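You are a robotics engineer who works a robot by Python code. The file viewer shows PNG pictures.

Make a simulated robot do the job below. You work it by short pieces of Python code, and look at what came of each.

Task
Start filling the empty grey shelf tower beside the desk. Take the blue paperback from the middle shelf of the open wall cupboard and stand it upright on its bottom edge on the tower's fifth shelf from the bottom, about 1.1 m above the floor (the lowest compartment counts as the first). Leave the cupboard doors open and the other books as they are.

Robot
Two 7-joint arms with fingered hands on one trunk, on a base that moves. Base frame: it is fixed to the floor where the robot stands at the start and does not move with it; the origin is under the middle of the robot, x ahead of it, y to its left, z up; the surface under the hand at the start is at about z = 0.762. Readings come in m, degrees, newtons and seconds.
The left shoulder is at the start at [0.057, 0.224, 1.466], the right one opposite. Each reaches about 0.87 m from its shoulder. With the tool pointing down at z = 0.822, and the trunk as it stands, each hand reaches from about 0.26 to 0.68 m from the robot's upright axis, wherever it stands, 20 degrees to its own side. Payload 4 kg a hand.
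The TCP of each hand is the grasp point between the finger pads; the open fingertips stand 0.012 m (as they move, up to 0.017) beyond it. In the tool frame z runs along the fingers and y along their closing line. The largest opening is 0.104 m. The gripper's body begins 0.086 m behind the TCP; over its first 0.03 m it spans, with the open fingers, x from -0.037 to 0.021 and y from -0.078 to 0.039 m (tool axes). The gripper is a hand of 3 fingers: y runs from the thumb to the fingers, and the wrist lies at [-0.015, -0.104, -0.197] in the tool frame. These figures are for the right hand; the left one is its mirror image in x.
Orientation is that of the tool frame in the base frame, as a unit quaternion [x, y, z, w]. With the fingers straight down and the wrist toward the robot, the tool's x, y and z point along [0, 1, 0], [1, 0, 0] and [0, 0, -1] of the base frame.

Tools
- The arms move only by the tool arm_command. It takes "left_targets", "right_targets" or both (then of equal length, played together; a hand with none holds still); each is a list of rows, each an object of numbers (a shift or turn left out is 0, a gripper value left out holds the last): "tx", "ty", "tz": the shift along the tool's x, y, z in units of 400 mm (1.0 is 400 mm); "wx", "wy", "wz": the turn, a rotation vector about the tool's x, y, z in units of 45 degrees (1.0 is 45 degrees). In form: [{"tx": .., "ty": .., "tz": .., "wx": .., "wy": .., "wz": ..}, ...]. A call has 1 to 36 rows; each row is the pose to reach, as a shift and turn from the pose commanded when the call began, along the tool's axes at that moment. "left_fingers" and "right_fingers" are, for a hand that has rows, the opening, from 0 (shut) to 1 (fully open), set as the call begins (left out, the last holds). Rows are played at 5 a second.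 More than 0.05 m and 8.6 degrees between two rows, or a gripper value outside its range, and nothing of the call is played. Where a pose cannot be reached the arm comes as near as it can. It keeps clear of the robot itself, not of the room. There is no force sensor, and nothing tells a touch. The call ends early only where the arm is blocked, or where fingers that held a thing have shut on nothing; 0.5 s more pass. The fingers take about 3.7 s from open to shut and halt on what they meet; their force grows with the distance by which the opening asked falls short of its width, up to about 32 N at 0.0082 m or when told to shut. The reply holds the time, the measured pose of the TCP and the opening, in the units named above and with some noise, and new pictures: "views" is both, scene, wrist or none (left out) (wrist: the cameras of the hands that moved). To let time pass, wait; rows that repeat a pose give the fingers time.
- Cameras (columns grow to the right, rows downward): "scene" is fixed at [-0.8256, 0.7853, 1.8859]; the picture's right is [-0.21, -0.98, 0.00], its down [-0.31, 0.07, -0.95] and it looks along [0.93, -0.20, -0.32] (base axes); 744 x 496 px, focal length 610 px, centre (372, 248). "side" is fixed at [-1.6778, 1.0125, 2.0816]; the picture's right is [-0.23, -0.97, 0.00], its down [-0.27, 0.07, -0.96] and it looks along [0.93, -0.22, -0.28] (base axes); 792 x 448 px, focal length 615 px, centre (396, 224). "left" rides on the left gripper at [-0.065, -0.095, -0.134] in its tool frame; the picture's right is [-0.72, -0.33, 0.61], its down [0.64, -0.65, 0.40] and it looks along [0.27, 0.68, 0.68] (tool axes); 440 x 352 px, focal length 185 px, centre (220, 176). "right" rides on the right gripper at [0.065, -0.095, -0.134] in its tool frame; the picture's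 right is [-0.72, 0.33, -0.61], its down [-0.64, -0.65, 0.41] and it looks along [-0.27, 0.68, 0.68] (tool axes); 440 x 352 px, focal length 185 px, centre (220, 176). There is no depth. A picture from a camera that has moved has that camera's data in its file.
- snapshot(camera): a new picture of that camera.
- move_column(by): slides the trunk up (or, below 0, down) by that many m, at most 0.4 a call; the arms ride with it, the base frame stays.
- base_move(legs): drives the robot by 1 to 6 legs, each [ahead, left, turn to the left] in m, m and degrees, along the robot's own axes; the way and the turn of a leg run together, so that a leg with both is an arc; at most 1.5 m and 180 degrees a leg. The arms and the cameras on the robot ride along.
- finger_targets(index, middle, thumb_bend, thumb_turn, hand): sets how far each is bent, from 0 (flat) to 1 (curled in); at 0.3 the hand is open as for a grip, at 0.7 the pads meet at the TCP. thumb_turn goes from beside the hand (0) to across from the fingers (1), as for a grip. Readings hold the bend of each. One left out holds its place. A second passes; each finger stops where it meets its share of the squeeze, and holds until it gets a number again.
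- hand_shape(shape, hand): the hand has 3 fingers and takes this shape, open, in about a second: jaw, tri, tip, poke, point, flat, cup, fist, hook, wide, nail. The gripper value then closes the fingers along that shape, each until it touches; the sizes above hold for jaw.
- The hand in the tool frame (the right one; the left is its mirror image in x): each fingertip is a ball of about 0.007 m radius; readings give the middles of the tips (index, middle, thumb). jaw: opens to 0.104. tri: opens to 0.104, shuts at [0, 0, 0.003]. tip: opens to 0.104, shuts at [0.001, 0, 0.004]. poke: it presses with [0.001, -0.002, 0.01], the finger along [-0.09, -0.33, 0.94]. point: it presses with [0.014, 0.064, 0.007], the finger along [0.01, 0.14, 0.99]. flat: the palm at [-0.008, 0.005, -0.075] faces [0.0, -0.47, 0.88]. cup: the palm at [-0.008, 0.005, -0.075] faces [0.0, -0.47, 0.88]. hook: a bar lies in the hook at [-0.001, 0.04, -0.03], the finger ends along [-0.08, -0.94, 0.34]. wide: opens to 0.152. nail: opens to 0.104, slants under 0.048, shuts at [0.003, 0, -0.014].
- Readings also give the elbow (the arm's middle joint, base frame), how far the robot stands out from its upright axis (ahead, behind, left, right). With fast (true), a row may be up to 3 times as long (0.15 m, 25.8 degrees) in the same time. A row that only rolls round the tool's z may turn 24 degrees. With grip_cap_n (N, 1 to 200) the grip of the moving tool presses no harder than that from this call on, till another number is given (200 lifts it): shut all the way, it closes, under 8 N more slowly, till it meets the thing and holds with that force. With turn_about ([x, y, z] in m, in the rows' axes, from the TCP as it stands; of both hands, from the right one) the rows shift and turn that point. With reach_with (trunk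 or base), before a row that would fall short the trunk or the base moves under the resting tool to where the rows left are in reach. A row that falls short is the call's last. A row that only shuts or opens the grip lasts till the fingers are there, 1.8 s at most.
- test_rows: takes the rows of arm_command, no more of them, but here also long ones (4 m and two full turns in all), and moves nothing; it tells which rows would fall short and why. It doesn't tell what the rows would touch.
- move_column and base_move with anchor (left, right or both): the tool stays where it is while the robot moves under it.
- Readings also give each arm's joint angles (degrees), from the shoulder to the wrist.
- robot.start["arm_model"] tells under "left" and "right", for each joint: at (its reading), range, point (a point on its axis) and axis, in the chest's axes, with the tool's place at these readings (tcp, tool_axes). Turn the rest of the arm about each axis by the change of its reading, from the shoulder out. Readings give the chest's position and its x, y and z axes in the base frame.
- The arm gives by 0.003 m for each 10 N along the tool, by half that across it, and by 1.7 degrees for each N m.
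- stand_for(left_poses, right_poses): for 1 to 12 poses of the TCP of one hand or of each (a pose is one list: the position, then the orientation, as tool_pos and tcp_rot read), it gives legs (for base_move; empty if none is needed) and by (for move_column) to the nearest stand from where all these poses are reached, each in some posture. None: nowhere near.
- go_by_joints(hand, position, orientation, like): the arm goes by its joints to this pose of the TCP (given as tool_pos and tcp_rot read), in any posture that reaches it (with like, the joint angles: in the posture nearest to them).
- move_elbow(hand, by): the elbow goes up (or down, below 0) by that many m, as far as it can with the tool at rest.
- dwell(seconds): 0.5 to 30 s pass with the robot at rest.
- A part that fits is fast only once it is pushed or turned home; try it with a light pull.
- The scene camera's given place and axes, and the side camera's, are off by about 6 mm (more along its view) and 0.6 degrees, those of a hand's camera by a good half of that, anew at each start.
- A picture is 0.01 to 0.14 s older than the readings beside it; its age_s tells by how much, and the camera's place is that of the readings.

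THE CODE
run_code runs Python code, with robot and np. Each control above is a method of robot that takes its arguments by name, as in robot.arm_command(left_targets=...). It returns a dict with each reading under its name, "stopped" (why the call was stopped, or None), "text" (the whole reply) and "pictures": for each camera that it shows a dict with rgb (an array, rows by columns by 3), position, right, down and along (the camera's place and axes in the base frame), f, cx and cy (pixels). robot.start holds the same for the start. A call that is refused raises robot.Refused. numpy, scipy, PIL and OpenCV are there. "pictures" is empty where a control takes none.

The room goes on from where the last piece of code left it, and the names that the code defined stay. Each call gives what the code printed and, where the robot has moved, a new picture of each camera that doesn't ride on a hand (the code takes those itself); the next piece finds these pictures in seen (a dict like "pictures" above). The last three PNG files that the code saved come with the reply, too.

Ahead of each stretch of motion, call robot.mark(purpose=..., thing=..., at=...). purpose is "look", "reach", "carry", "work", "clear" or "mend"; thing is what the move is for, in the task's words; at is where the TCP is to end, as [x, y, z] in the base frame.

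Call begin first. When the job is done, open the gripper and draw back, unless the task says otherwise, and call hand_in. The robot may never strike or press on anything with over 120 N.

Request:
begin()

```text
The code runs in /workdir/runs/start0.
clock: 0.0
left_tool_pos: [0.3126, 0.4039, 0.9792]
left_tcp_rot: [0.707, 0.707, -0.001, 0.0]
left_grip_width: 0.1036
left_shape: jaw
left_bend: [0.3, 0.3, 0.3, 0.97]
left_fingertips: [[-0.0061, 0.0578, 0.0036], [0.0105, 0.0593, 0.0037], [0.0, -0.059, 0.0023]]
left_joint angles: [-37.3, 30.3, 10.3, 118.9, 37.5, -47.2, -6.0]
left_elbow: [-0.1067, 0.3756, 1.2351]
right_tool_pos: [0.503, 0.0749, 0.9796]
right_tcp_rot: [0.707, 0.707, -0.001, 0.0]
right_grip_width: 0.1034
right_shape: jaw
right_bend: [0.3, 0.3, 0.3, 0.97]
right_fingertips: [[0.0056, 0.0585, 0.003], [-0.0107, 0.0585, 0.0035], [0.0004, -0.0584, 0.002]]
right_joint angles: [30.7, 7.9, -59.4, 84.8, -4.1, -77.2, 69.1]
right_elbow: [0.2519, -0.2295, 1.1924]
trunk travel left (down, up): [-0.877, 0.063]
robot x, y, heading: [0.0021, 0.0012, -0.0]
stands out: [0.58, 0.305, 0.465, 0.297]
chest position: [0.0007, 0.0027, 1.4603]
chest axes: [[1.0, 0.0, -0.0012], [0.0, 1.0, -0.0015], [0.0012, 0.0015, 1.0]]
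at 0 s; pictures: scene, side
```

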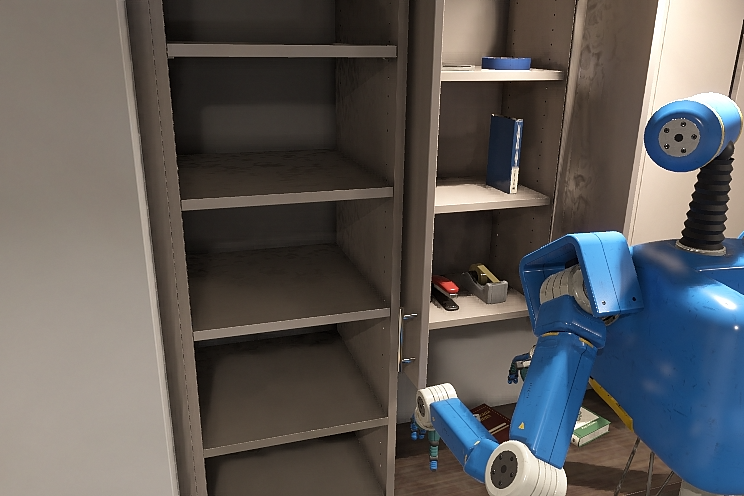

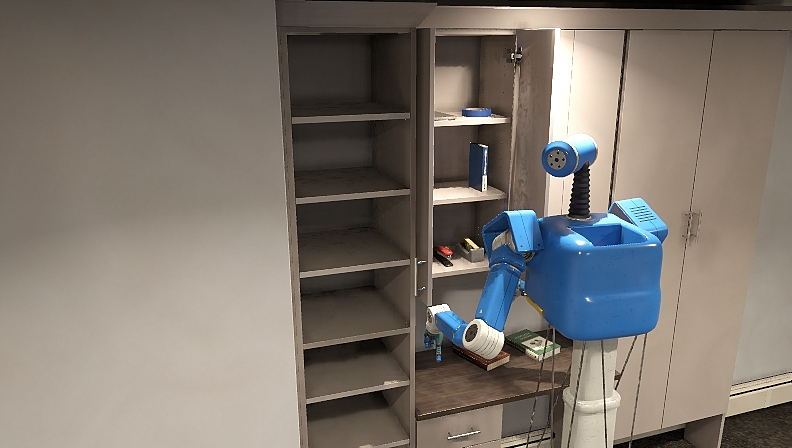

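```python
from PIL import Image
import json
st=robot.start
print(st.keys())
print(st['arm_model'])
P={}
for c in ['scene','side','left','right']:
    r=robot.snapshot(camera=c)
    p=r['pictures'][c]; P[c]=p
    print(c,{k:v for k,v in p.items() if k!='rgb'})
    Image.fromarray(p['rgb']).save(f'{c}0.png')
def crop(p,box,s,name):
    im=Image.fromarray(p['rgb']).crop(box); im=im.resize((im.width*s,im.height*s),Image.BICUBIC); im.save(name)
crop(P['scene'],(420,80,580,240),6,'a.png')
Image.fromarray(np.hstack([P['left']['rgb'],P['right']['rgb']])).resize((1760,704),Image.BICUBIC).save('b.png')
crop(P['side'],(420,120,530,230),8,'c.png')
```

```text
dict_keys(['stopped', 'text', 'clock', 'left_tool_pos', 'left_tcp_rot', 'left_grip_width', 'left_shape', 'left_bend', 'left_fingertips', 'left_joint angles', 'left_elbow', 'right_tool_pos', 'right_tcp_rot', 'right_grip_width', 'right_shape', 'right_bend', 'right_fingertips', 'right_joint angles', 'right_elbow', 'trunk travel left (down, up)', 'robot x, y, heading', 'stands out', 'chest position', 'chest axes', 'pictures', 'arm_model'])
{'left': {'at': [-37.31, 30.27, 10.27, 118.85, 37.55, -47.25, -5.98], 'range': [[-66.0, 170.0], [-23.0, 147.0], [-147.0, 147.0], [2.0, 144.0], [-164.0, 164.0], [-115.0, 115.0], [-172.0, 172.0]], 'point': [[0.0682, 0.1527, 0.0012], [0.0556, 0.2215, 0.0053], [-0.0009, 0.2643, -0.0593], [-0.1088, 0.3743, -0.2247], [-0.011, 0.3987, -0.2598], [0.2048, 0.4154, -0.2818], [0.238, 0.4155, -0.3257]], 'axis': [[0.0004, -0.9549, -0.297], [0.7961, 0.18, -0.5778], [0.5895, -0.4462, 0.6733], [0.0075, -0.8305, -0.557], [-0.9919, -0.0767, 0.101], [0.0831, -0.9947, 0.0608], [-0.603, -0.0016, 0.7977]], 'slides': [False, False, False, False, False, False, False], 'tcp': [0.3096, 0.4007, -0.4789], 'tool_axes': [[0.0001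, 1.0, 0.002], [1.0, -0.0001, 0.0015], [0.0015, 0.002, -1.0]]}, 'right': {'at': [30.74, 7.89, -59.41, 84.81, -4.13, -77.24, 69.11], 'range': [[-66.0, 170.0], [-23.0, 147.0], [-147.0, 147.0], [2.0, 144.0], [-164.0, 164.0], [-115.0, 115.0], [-172.0, 172.0]], 'point': [[0.0682, -0.1573, 0.0007], [0.0788, -0.2264, 0.0034], [0.1273, -0.2355, -0.0789], [0.2515, -0.2291, -0.2676], [0.3076, -0.1411, -0.2899], [0.397, 0.0571, -0.2822], [0.4301, 0.0572, -0.3261]], 'axis': [[-0.0004, -0.9558, 0.294], [-0.8589, -0.1503, -0.4896], [0.5055, -0.0951, -0.8576], [0.7813, -0.3714, 0.5017], [0.4105, 0.9112, 0.0354], [0.7454, -0.3576, 0.5626], [0.603, 0.0018, -0.7978]], 'slides': [False, False, False, False, False, False, False], 'tcp': [0.5017, 0.0727, -0.4793], 'tool_axes': [[-0.0002, 1.0, 0.0021], [1.0, 0.0002, 0.0014], [0.0014, 0.0021, -1.0]]}}
scene {'position': array([-0.8256,  0.7853,  1.8859]), 'right': array([-0.2083, -0.9781,  0.    ]), 'down': array([-0.3135,  0.0668, -0.9472]), 'along': array([ 0.9264, -0.1973, -0.3206]), 'f': 609.9, 'cx': 372.0, 'cy': 248.0, 'age_s': 0.034}
side {'position': array([-1.6778,  1.0125,  2.0816]), 'right': array([-0.2331, -0.9724,  0.    ]), 'down': array([-0.2729,  0.0654, -0.9598]), 'along': array([ 0.9334, -0.2237, -0.2807]), 'f': 615.4, 'cx': 396.0, 'cy': 224.0, 'age_s': 0.038}
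left {'position': array([0.217 , 0.3377, 1.1136]), 'right': array([-0.3278, -0.7204, -0.6112]), 'down': array([-0.6533,  0.6402, -0.4042]), 'along': array([ 0.6825,  0.2668, -0.6804]), 'f': 185.0, 'cx': 220.0, 'cy': 176.0, 'age_s': 0.041}
right {'position': array([0.408 , 0.1412, 1.1134]), 'right': array([ 0.3278, -0.7182,  0.6139]), 'down': array([-0.6517, -0.6423, -0.4035]), 'along': array([ 0.684 , -0.2678, -0.6785]), 'f': 185.0, 'cx': 220.0, 'cy': 176.0, 'age_s': 0.051}
at 0 s; pictures: a.png, b.png, c.png
```

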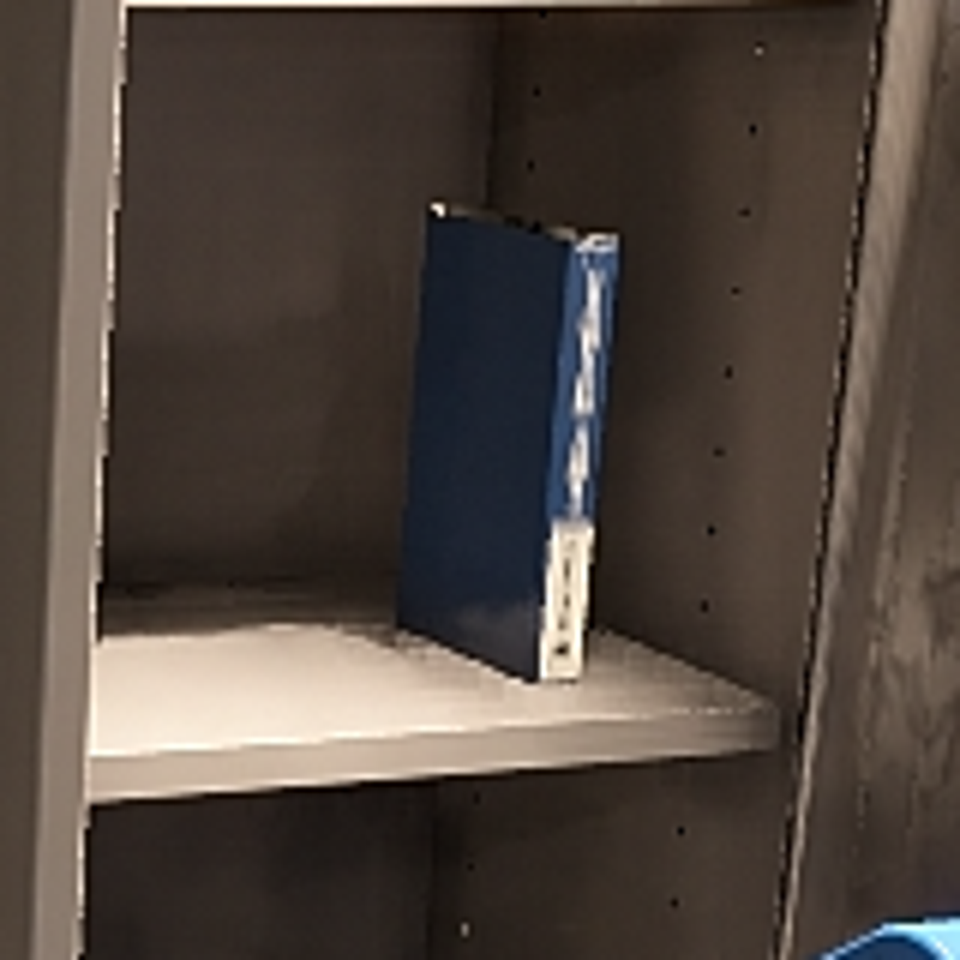

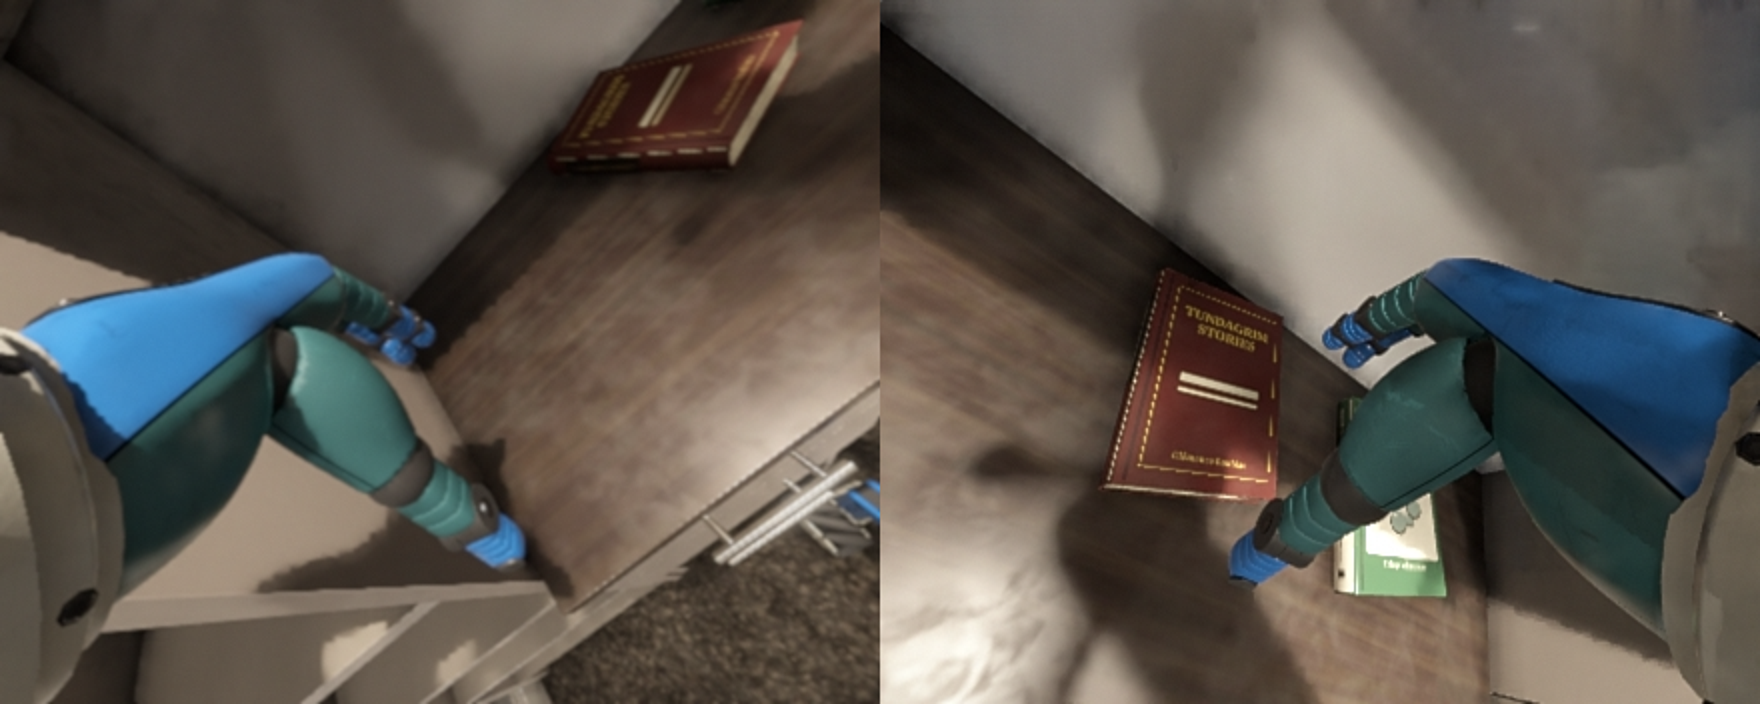

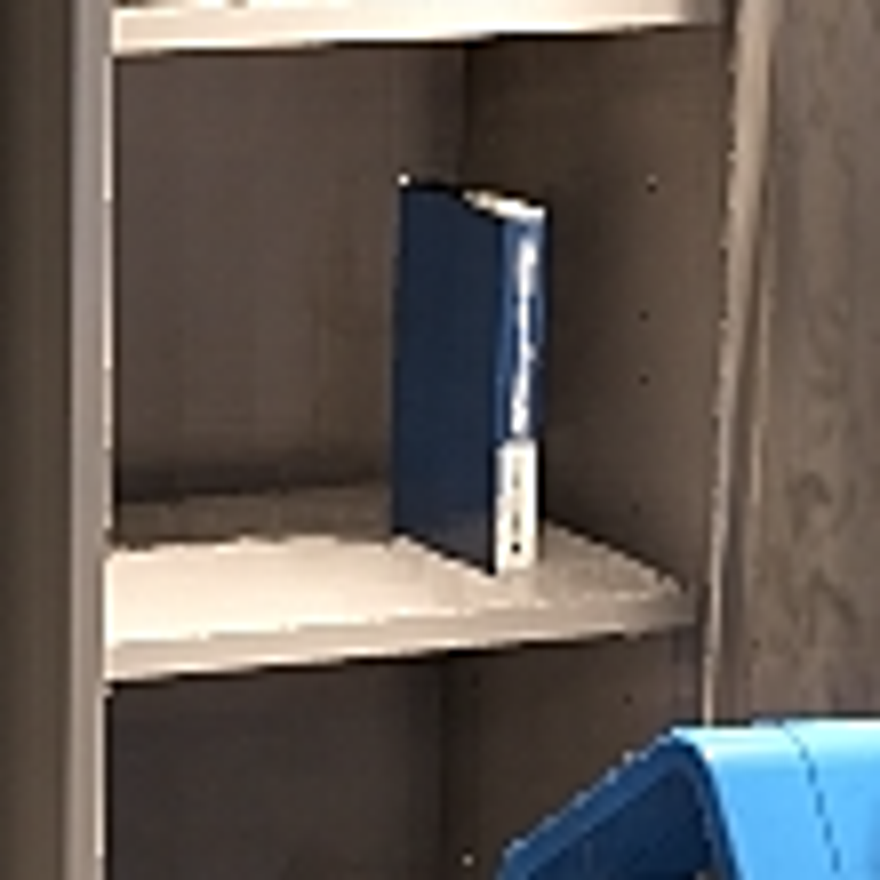

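```python
def avg(c,n=8):
    ims=[robot.snapshot(camera=c)['pictures'][c] for i in range(n)]
    p=dict(ims[0]); p['rgb']=np.mean([i['rgb'].astype(float) for i in ims],0).clip(0,255).astype(np.uint8); return p
for c in P: P[c]=avg(c)
from PIL import ImageDraw
def crop(p,box,s,name,g=1.0,step=20):
    a=(255*(p['rgb']/255.)**g).astype(np.uint8)
    im=Image.fromarray(a).crop(box); im=im.resize((im.width*s,im.height*s),Image.BICUBIC)
    d=ImageDraw.Draw(im)
    for u in range((box[0]//step+1)*step,box[2],step):
        x=(u-box[0])*s; d.line([(x,0),(x,8)],fill='yellow'); d.text((x+2,8),str(u),fill='yellow')
    for v in range((box[1]//step+1)*step,box[3],step):
        y=(v-box[1])*s; d.line([(0,y),(8,y)],fill='yellow'); d.text((10,y-4),str(v),fill='yellow')
    im.save(name)
crop(P['scene'],(130,0,680,496),3,'a.png',0.7)
crop(P['side'],(260,0,680,448),3,'b.png',0.7)
print(robot.snapshot(camera='scene')['clock'])
```

```text
Traceback (most recent call last):
  File "code2", line 18, in <module>
    print(robot.snapshot(camera='scene')['clock'])
          ~~~~~~~~~~~~~~~~~~~~~~~~~~~~~~^^^^^^^^^
KeyError: 'clock'
at 0 s; pictures: a.png, b.png
```

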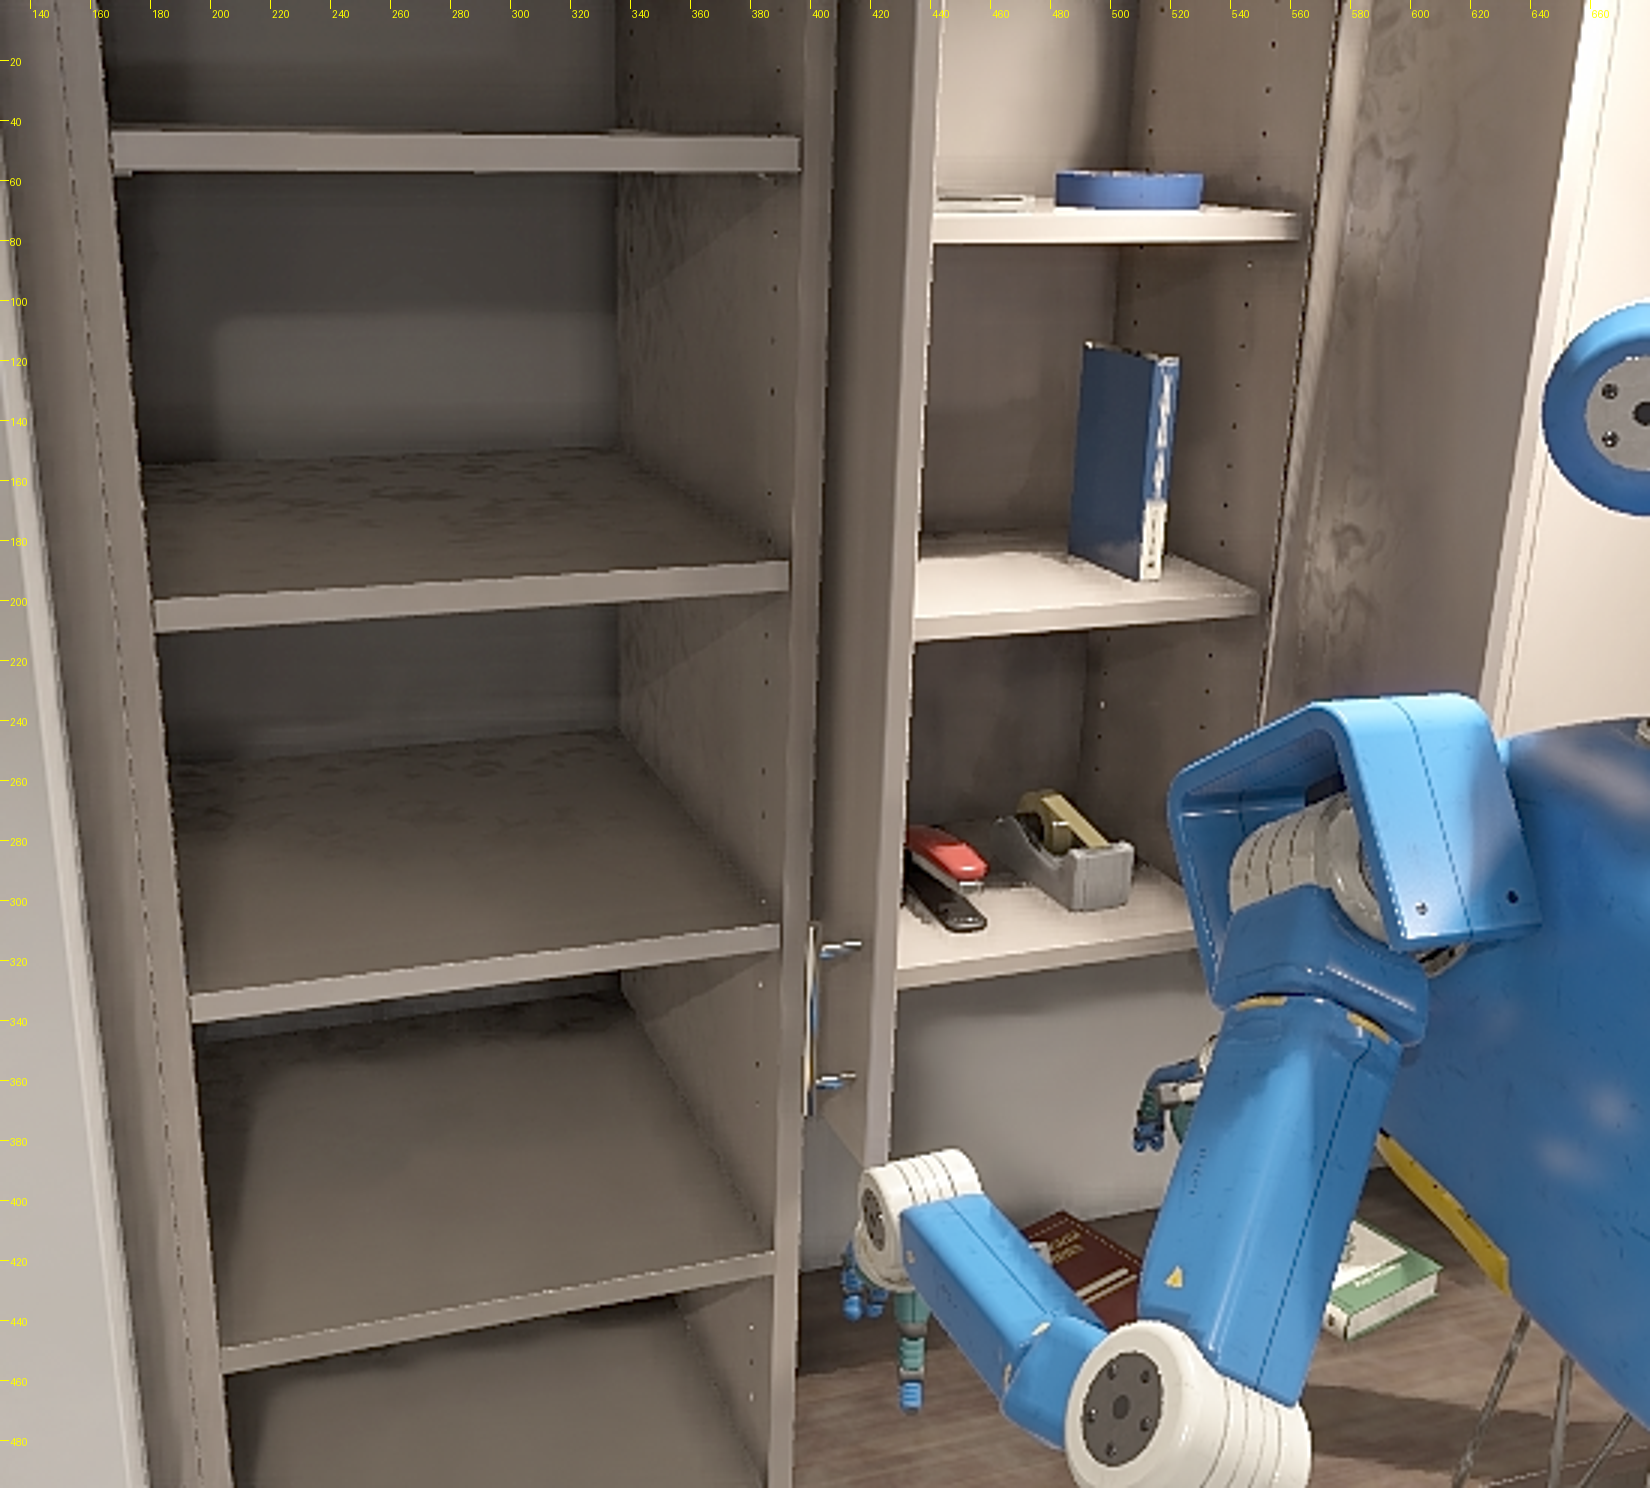

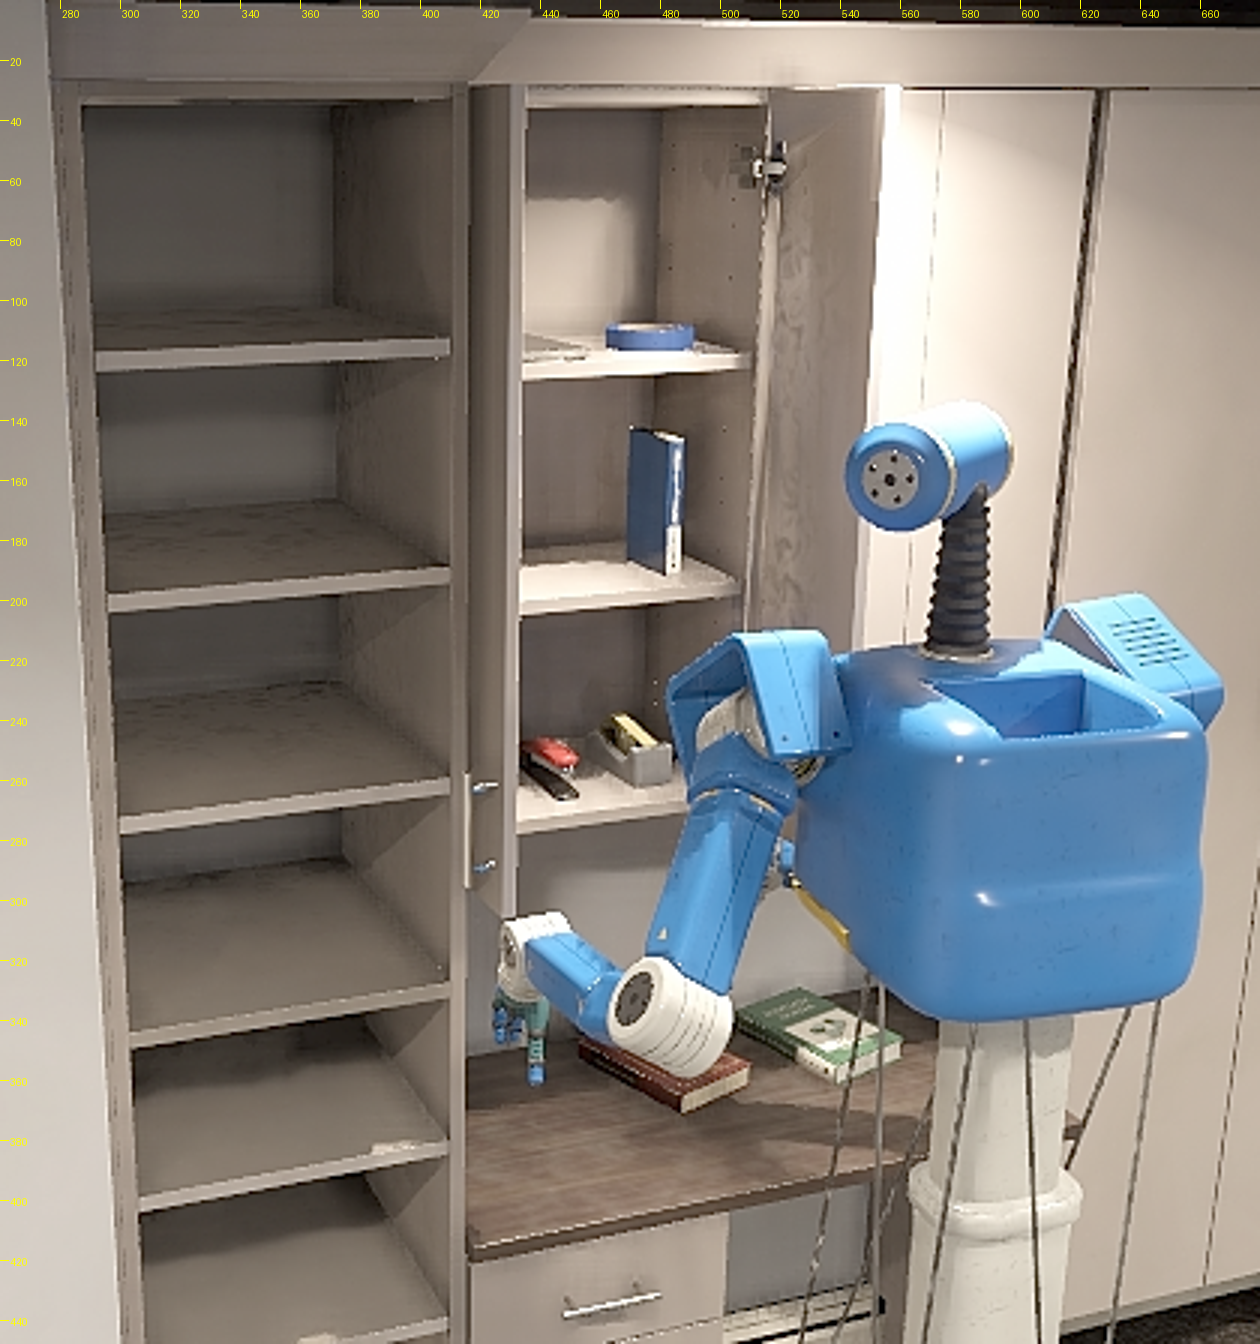

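```python
from scipy.spatial.transform import Rotation as R
from scipy.optimize import least_squares
np.set_printoptions(precision=4,suppress=True,linewidth=160)
def ray(p,u,v):
    d=p['along']+p['right']*(u-p['cx'])/p['f']+p['down']*(v-p['cy'])/p['f']; return np.array(p['position']),d/np.linalg.norm(d)
def proj(p,X):
    d=np.array(X)-p['position']; z=d@p['along']; return np.stack([p['cx']+p['f']*(d@p['right'])/z,p['cy']+p['f']*(d@p['down'])/z],-1)
def tri(obs):
    A=np.zeros((3,3));b=np.zeros(3)
    for p,u,v in obs:
        o,d=ray(p,u,v);M=np.eye(3)-np.outer(d,d);A+=M;b+=M@o
    X=np.linalg.solve(A,b);return X,[np.round(proj(p,X)-[u,v],1) for p,u,v in obs]
def hit(p,u,v,ax,val):
    o,d=ray(p,u,v);return o+d*(val-o[ax])/d[ax]
sc=lambda x,y:(P['scene'],130+x/3,y/3); sd=lambda x,y:(P['side'],260+x/3,y/3)
pts={'Al':[sc(112,130),sd(96,352)],'Ar':[sc(799,139),sd(449,339)],'Bl':[sc(154,601),sd(108,595)],'Br':[sc(788,561),sd(449,566)],
'Cl':[sc(189,996),sd(120,819)],'Cr':[sc(780,923),sd(449,777)],'Dl':[sc(220,1349),sd(131,1034)],'Dr':[sc(773,1250),sd(448,981)],
'Bback':[sc(622,446),sd(340,500)],'Cback':[sc(622,729),sd(342,681)],
'bookFLb':[(P['scene'],420+539/6,80+682/6),(P['side'],420+497/8,120+574/8)],
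'bookFRb':[(P['scene'],420+581/6,80+678/6),(P['side'],420+537/8,120+568/8)],
'bookFRt':[(P['scene'],420+620/6,80+234/6),(P['side'],420+547/8,120+205/8)],
'bookBLt':[(P['scene'],420+429/6,80+204/6),(P['side'],420+398/8,120+177/8)],
'bookBLb':[(P['scene'],420+396/6,80+626/6),(P['side'],420+390/8,120+532/8)],
'midshelfR':[sc(1259,594),sd(737,578)],'topshelfR':[sc(1300,213),sd(751,352)],
'green':[sc(1343,1339),sd(838,1083)],'thumb':[sc(911,1412),sd(536,1084)],
'handle_top':[sc(813,925),sd(468,773)],'handle_bot':[sc(808,1115),sd(468,888)],'tape':[sc(1075,910),sd(641,788)]}
for k,o in pts.items(): print(k,*tri(o))
pl=P['left']
print('desk corner by tower',hit(pl,570/2,612/2,2,0.762),'desk front',hit(pl,878/2,382/2,2,0.762),'back',hit(pl,410/2,300/2,2,0.762),hit(pl,680/2,0,2,0.762))
pr=P['right']
print('back',hit(pr,0,28/2,2,0.762),hit(pr,(1360-880)/2,385/2,2,0.762),'right side',hit(pr,(1488-880)/2,690/2,2,0.762),hit(pr,(1483-880)/2,480/2,2,0.762))
print('desk front side', hit(*sd(470,1247),2,0.762),hit(*sd(930,1152),2,0.762),hit(*sd(1080,1122),2,0.762))
print('green',hit(*sd(838,1083),2,0.762),hit(*sc(1343,1339),2,0.762),hit(pr,(1335-880)/2,592/2,2,0.762))
```

```text
Al [0.1501 0.8836 1.8801] [array([-1.4,  2.5]), array([ 0.7, -1.1])]
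Ar [0.1602 0.5325 1.8791] [array([ 2.1, -0.2]), array([-1.1,  0.2])]
Bl [0.1532 0.885  1.6408] [array([0.3, 4.7]), array([-0.1, -2.4])]
Br [-0.687   0.7509  1.8489] [array([-0.9, 16.7]), array([ 0.1, -2.3])]
Cl [0.1908 0.8867 1.3889] [array([3.6, 5.7]), array([-2. , -3.1])]
Cr [0.3245 0.492  1.3487] [array([4.3, 0.9]), array([-2.6, -0.5])]
Dl [0.2187 0.8885 1.1213] [array([5.7, 4.9]), array([-3.4, -2.8])]
Dr [0.3072 0.4976 1.0917] [array([4.7, 0.7]), array([-2.9, -0.3])]
Bback [0.307  0.6126 1.6923] [array([-1. ,  1.8]), array([ 0.5, -0.9])]
Cback [0.5766 0.5669 1.4085] [array([2.7, 4.2]), array([-1.7, -2.6])]
bookFLb [0.7465 0.0501 1.4739] [array([-0.1,  1. ]), array([ 0. , -0.6])]
bookFRb [0.7662 0.0193 1.4703] [array([-0. ,  0.7]), array([-0. , -0.4])]
bookFRt [0.6138 0.0874 1.6972] [array([1.1, 1.9]), array([-0.7, -1.1])]
bookBLt [0.6803 0.1436 1.7035] [array([1.7, 1.9]), array([-1.1, -1.1])]
bookBLb [0.9718 0.0287 1.4481] [array([0.1, 1.5]), array([-0.1, -0.9])]
midshelfR [0.5952 0.008  1.4993] [array([ 0.1, -0.2]), array([-0.1,  0.2])]
topshelfR [0.5239 0.0396 1.8171] [array([1.3, 1.8]), array([-0.8, -1. ])]
green [ 0.6178 -0.1959  0.6886] [array([ 4.3, -2.1]), array([-2.9,  1.6])]
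thumb [0.2854 0.391  0.948 ] [array([ 5.2, -0.1]), array([-3.2,  0.2])]
handle_top [0.2775 0.481  1.3679] [array([4.2, 0.5]), array([-2.5, -0.2])]
handle_bot [0.26   0.4857 1.2315] [array([4.7, 0.5]), array([-2.8, -0.2])]
tape [0.7485 0.0841 1.1444] [array([ 2.7, -1.5]), array([-1.8,  1.1])]
desk corner by tower [0.2493 0.4759 0.762 ] desk front [0.2761 0.207  0.762 ] back [0.7076 0.4818 0.762 ] [ 0.7713 -0.0734  0.762 ]
back [0.696  0.5237 0.762 ] [ 0.7666 -0.0772  0.762 ] right side [ 0.5166 -0.3988  0.762 ] [ 0.7949 -0.3762  0.762 ]
desk front side [0.2359 0.4752 0.762 ] [ 0.3045 -0.1861  0.762 ] [ 0.3274 -0.4278  0.762 ]
green [ 0.5066 -0.1503  0.762 ] [ 0.5228 -0.1183  0.762 ] [ 0.5134 -0.1327  0.762 ]
at 0 s; pictures: none, as the robot has not moved
```

```python
def tips(r,h):
    Rm=R.from_quat(r[h+'_tcp_rot']).as_matrix(); return np.array(r[h+'_tool_pos'])+np.array(r[h+'_fingertips'])@Rm.T
for h in ['left','right']:
    T=tips(st,h); print(h,T)
    for c in ['scene','side',h]: print(c,proj(P[c],T))
crop(P['scene'],(385,335,545,485),8,'a.png',0.7,10)
crop(P['side'],(400,290,570,440),8,'b.png',0.7,10)
crop(P['left'],(0,0,440,352),4,'c.png',0.7,20)
```

```text
left [[0.3704 0.3978 0.9755]
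 [0.3719 0.4144 0.9754]
 [0.2536 0.4039 0.977 ]]
scene [[425.6627 438.6495]
 [418.8846 439.2016]
 [438.173  469.8893]]
side [[427.3741 344.6028]
 [423.0996 344.9273]
 [434.746  358.9927]]
left [[212.0846 170.8888]
 [201.8886 179.1648]
 [252.4933 276.5425]]
right [[0.5615 0.0805 0.9765]
 [0.5615 0.0642 0.976 ]
 [0.4446 0.0753 0.9777]]
scene [[514.3552 382.8905]
 [519.7332 382.4002]
 [535.0496 405.2681]]
side [[486.6527 315.6689]
 [490.2552 315.393 ]
 [498.5283 327.1287]]
right [[228.533  170.9826]
 [238.0004 180.1051]
 [187.0687 276.5418]]
at 0 s; pictures: a.png, b.png, c.png
```

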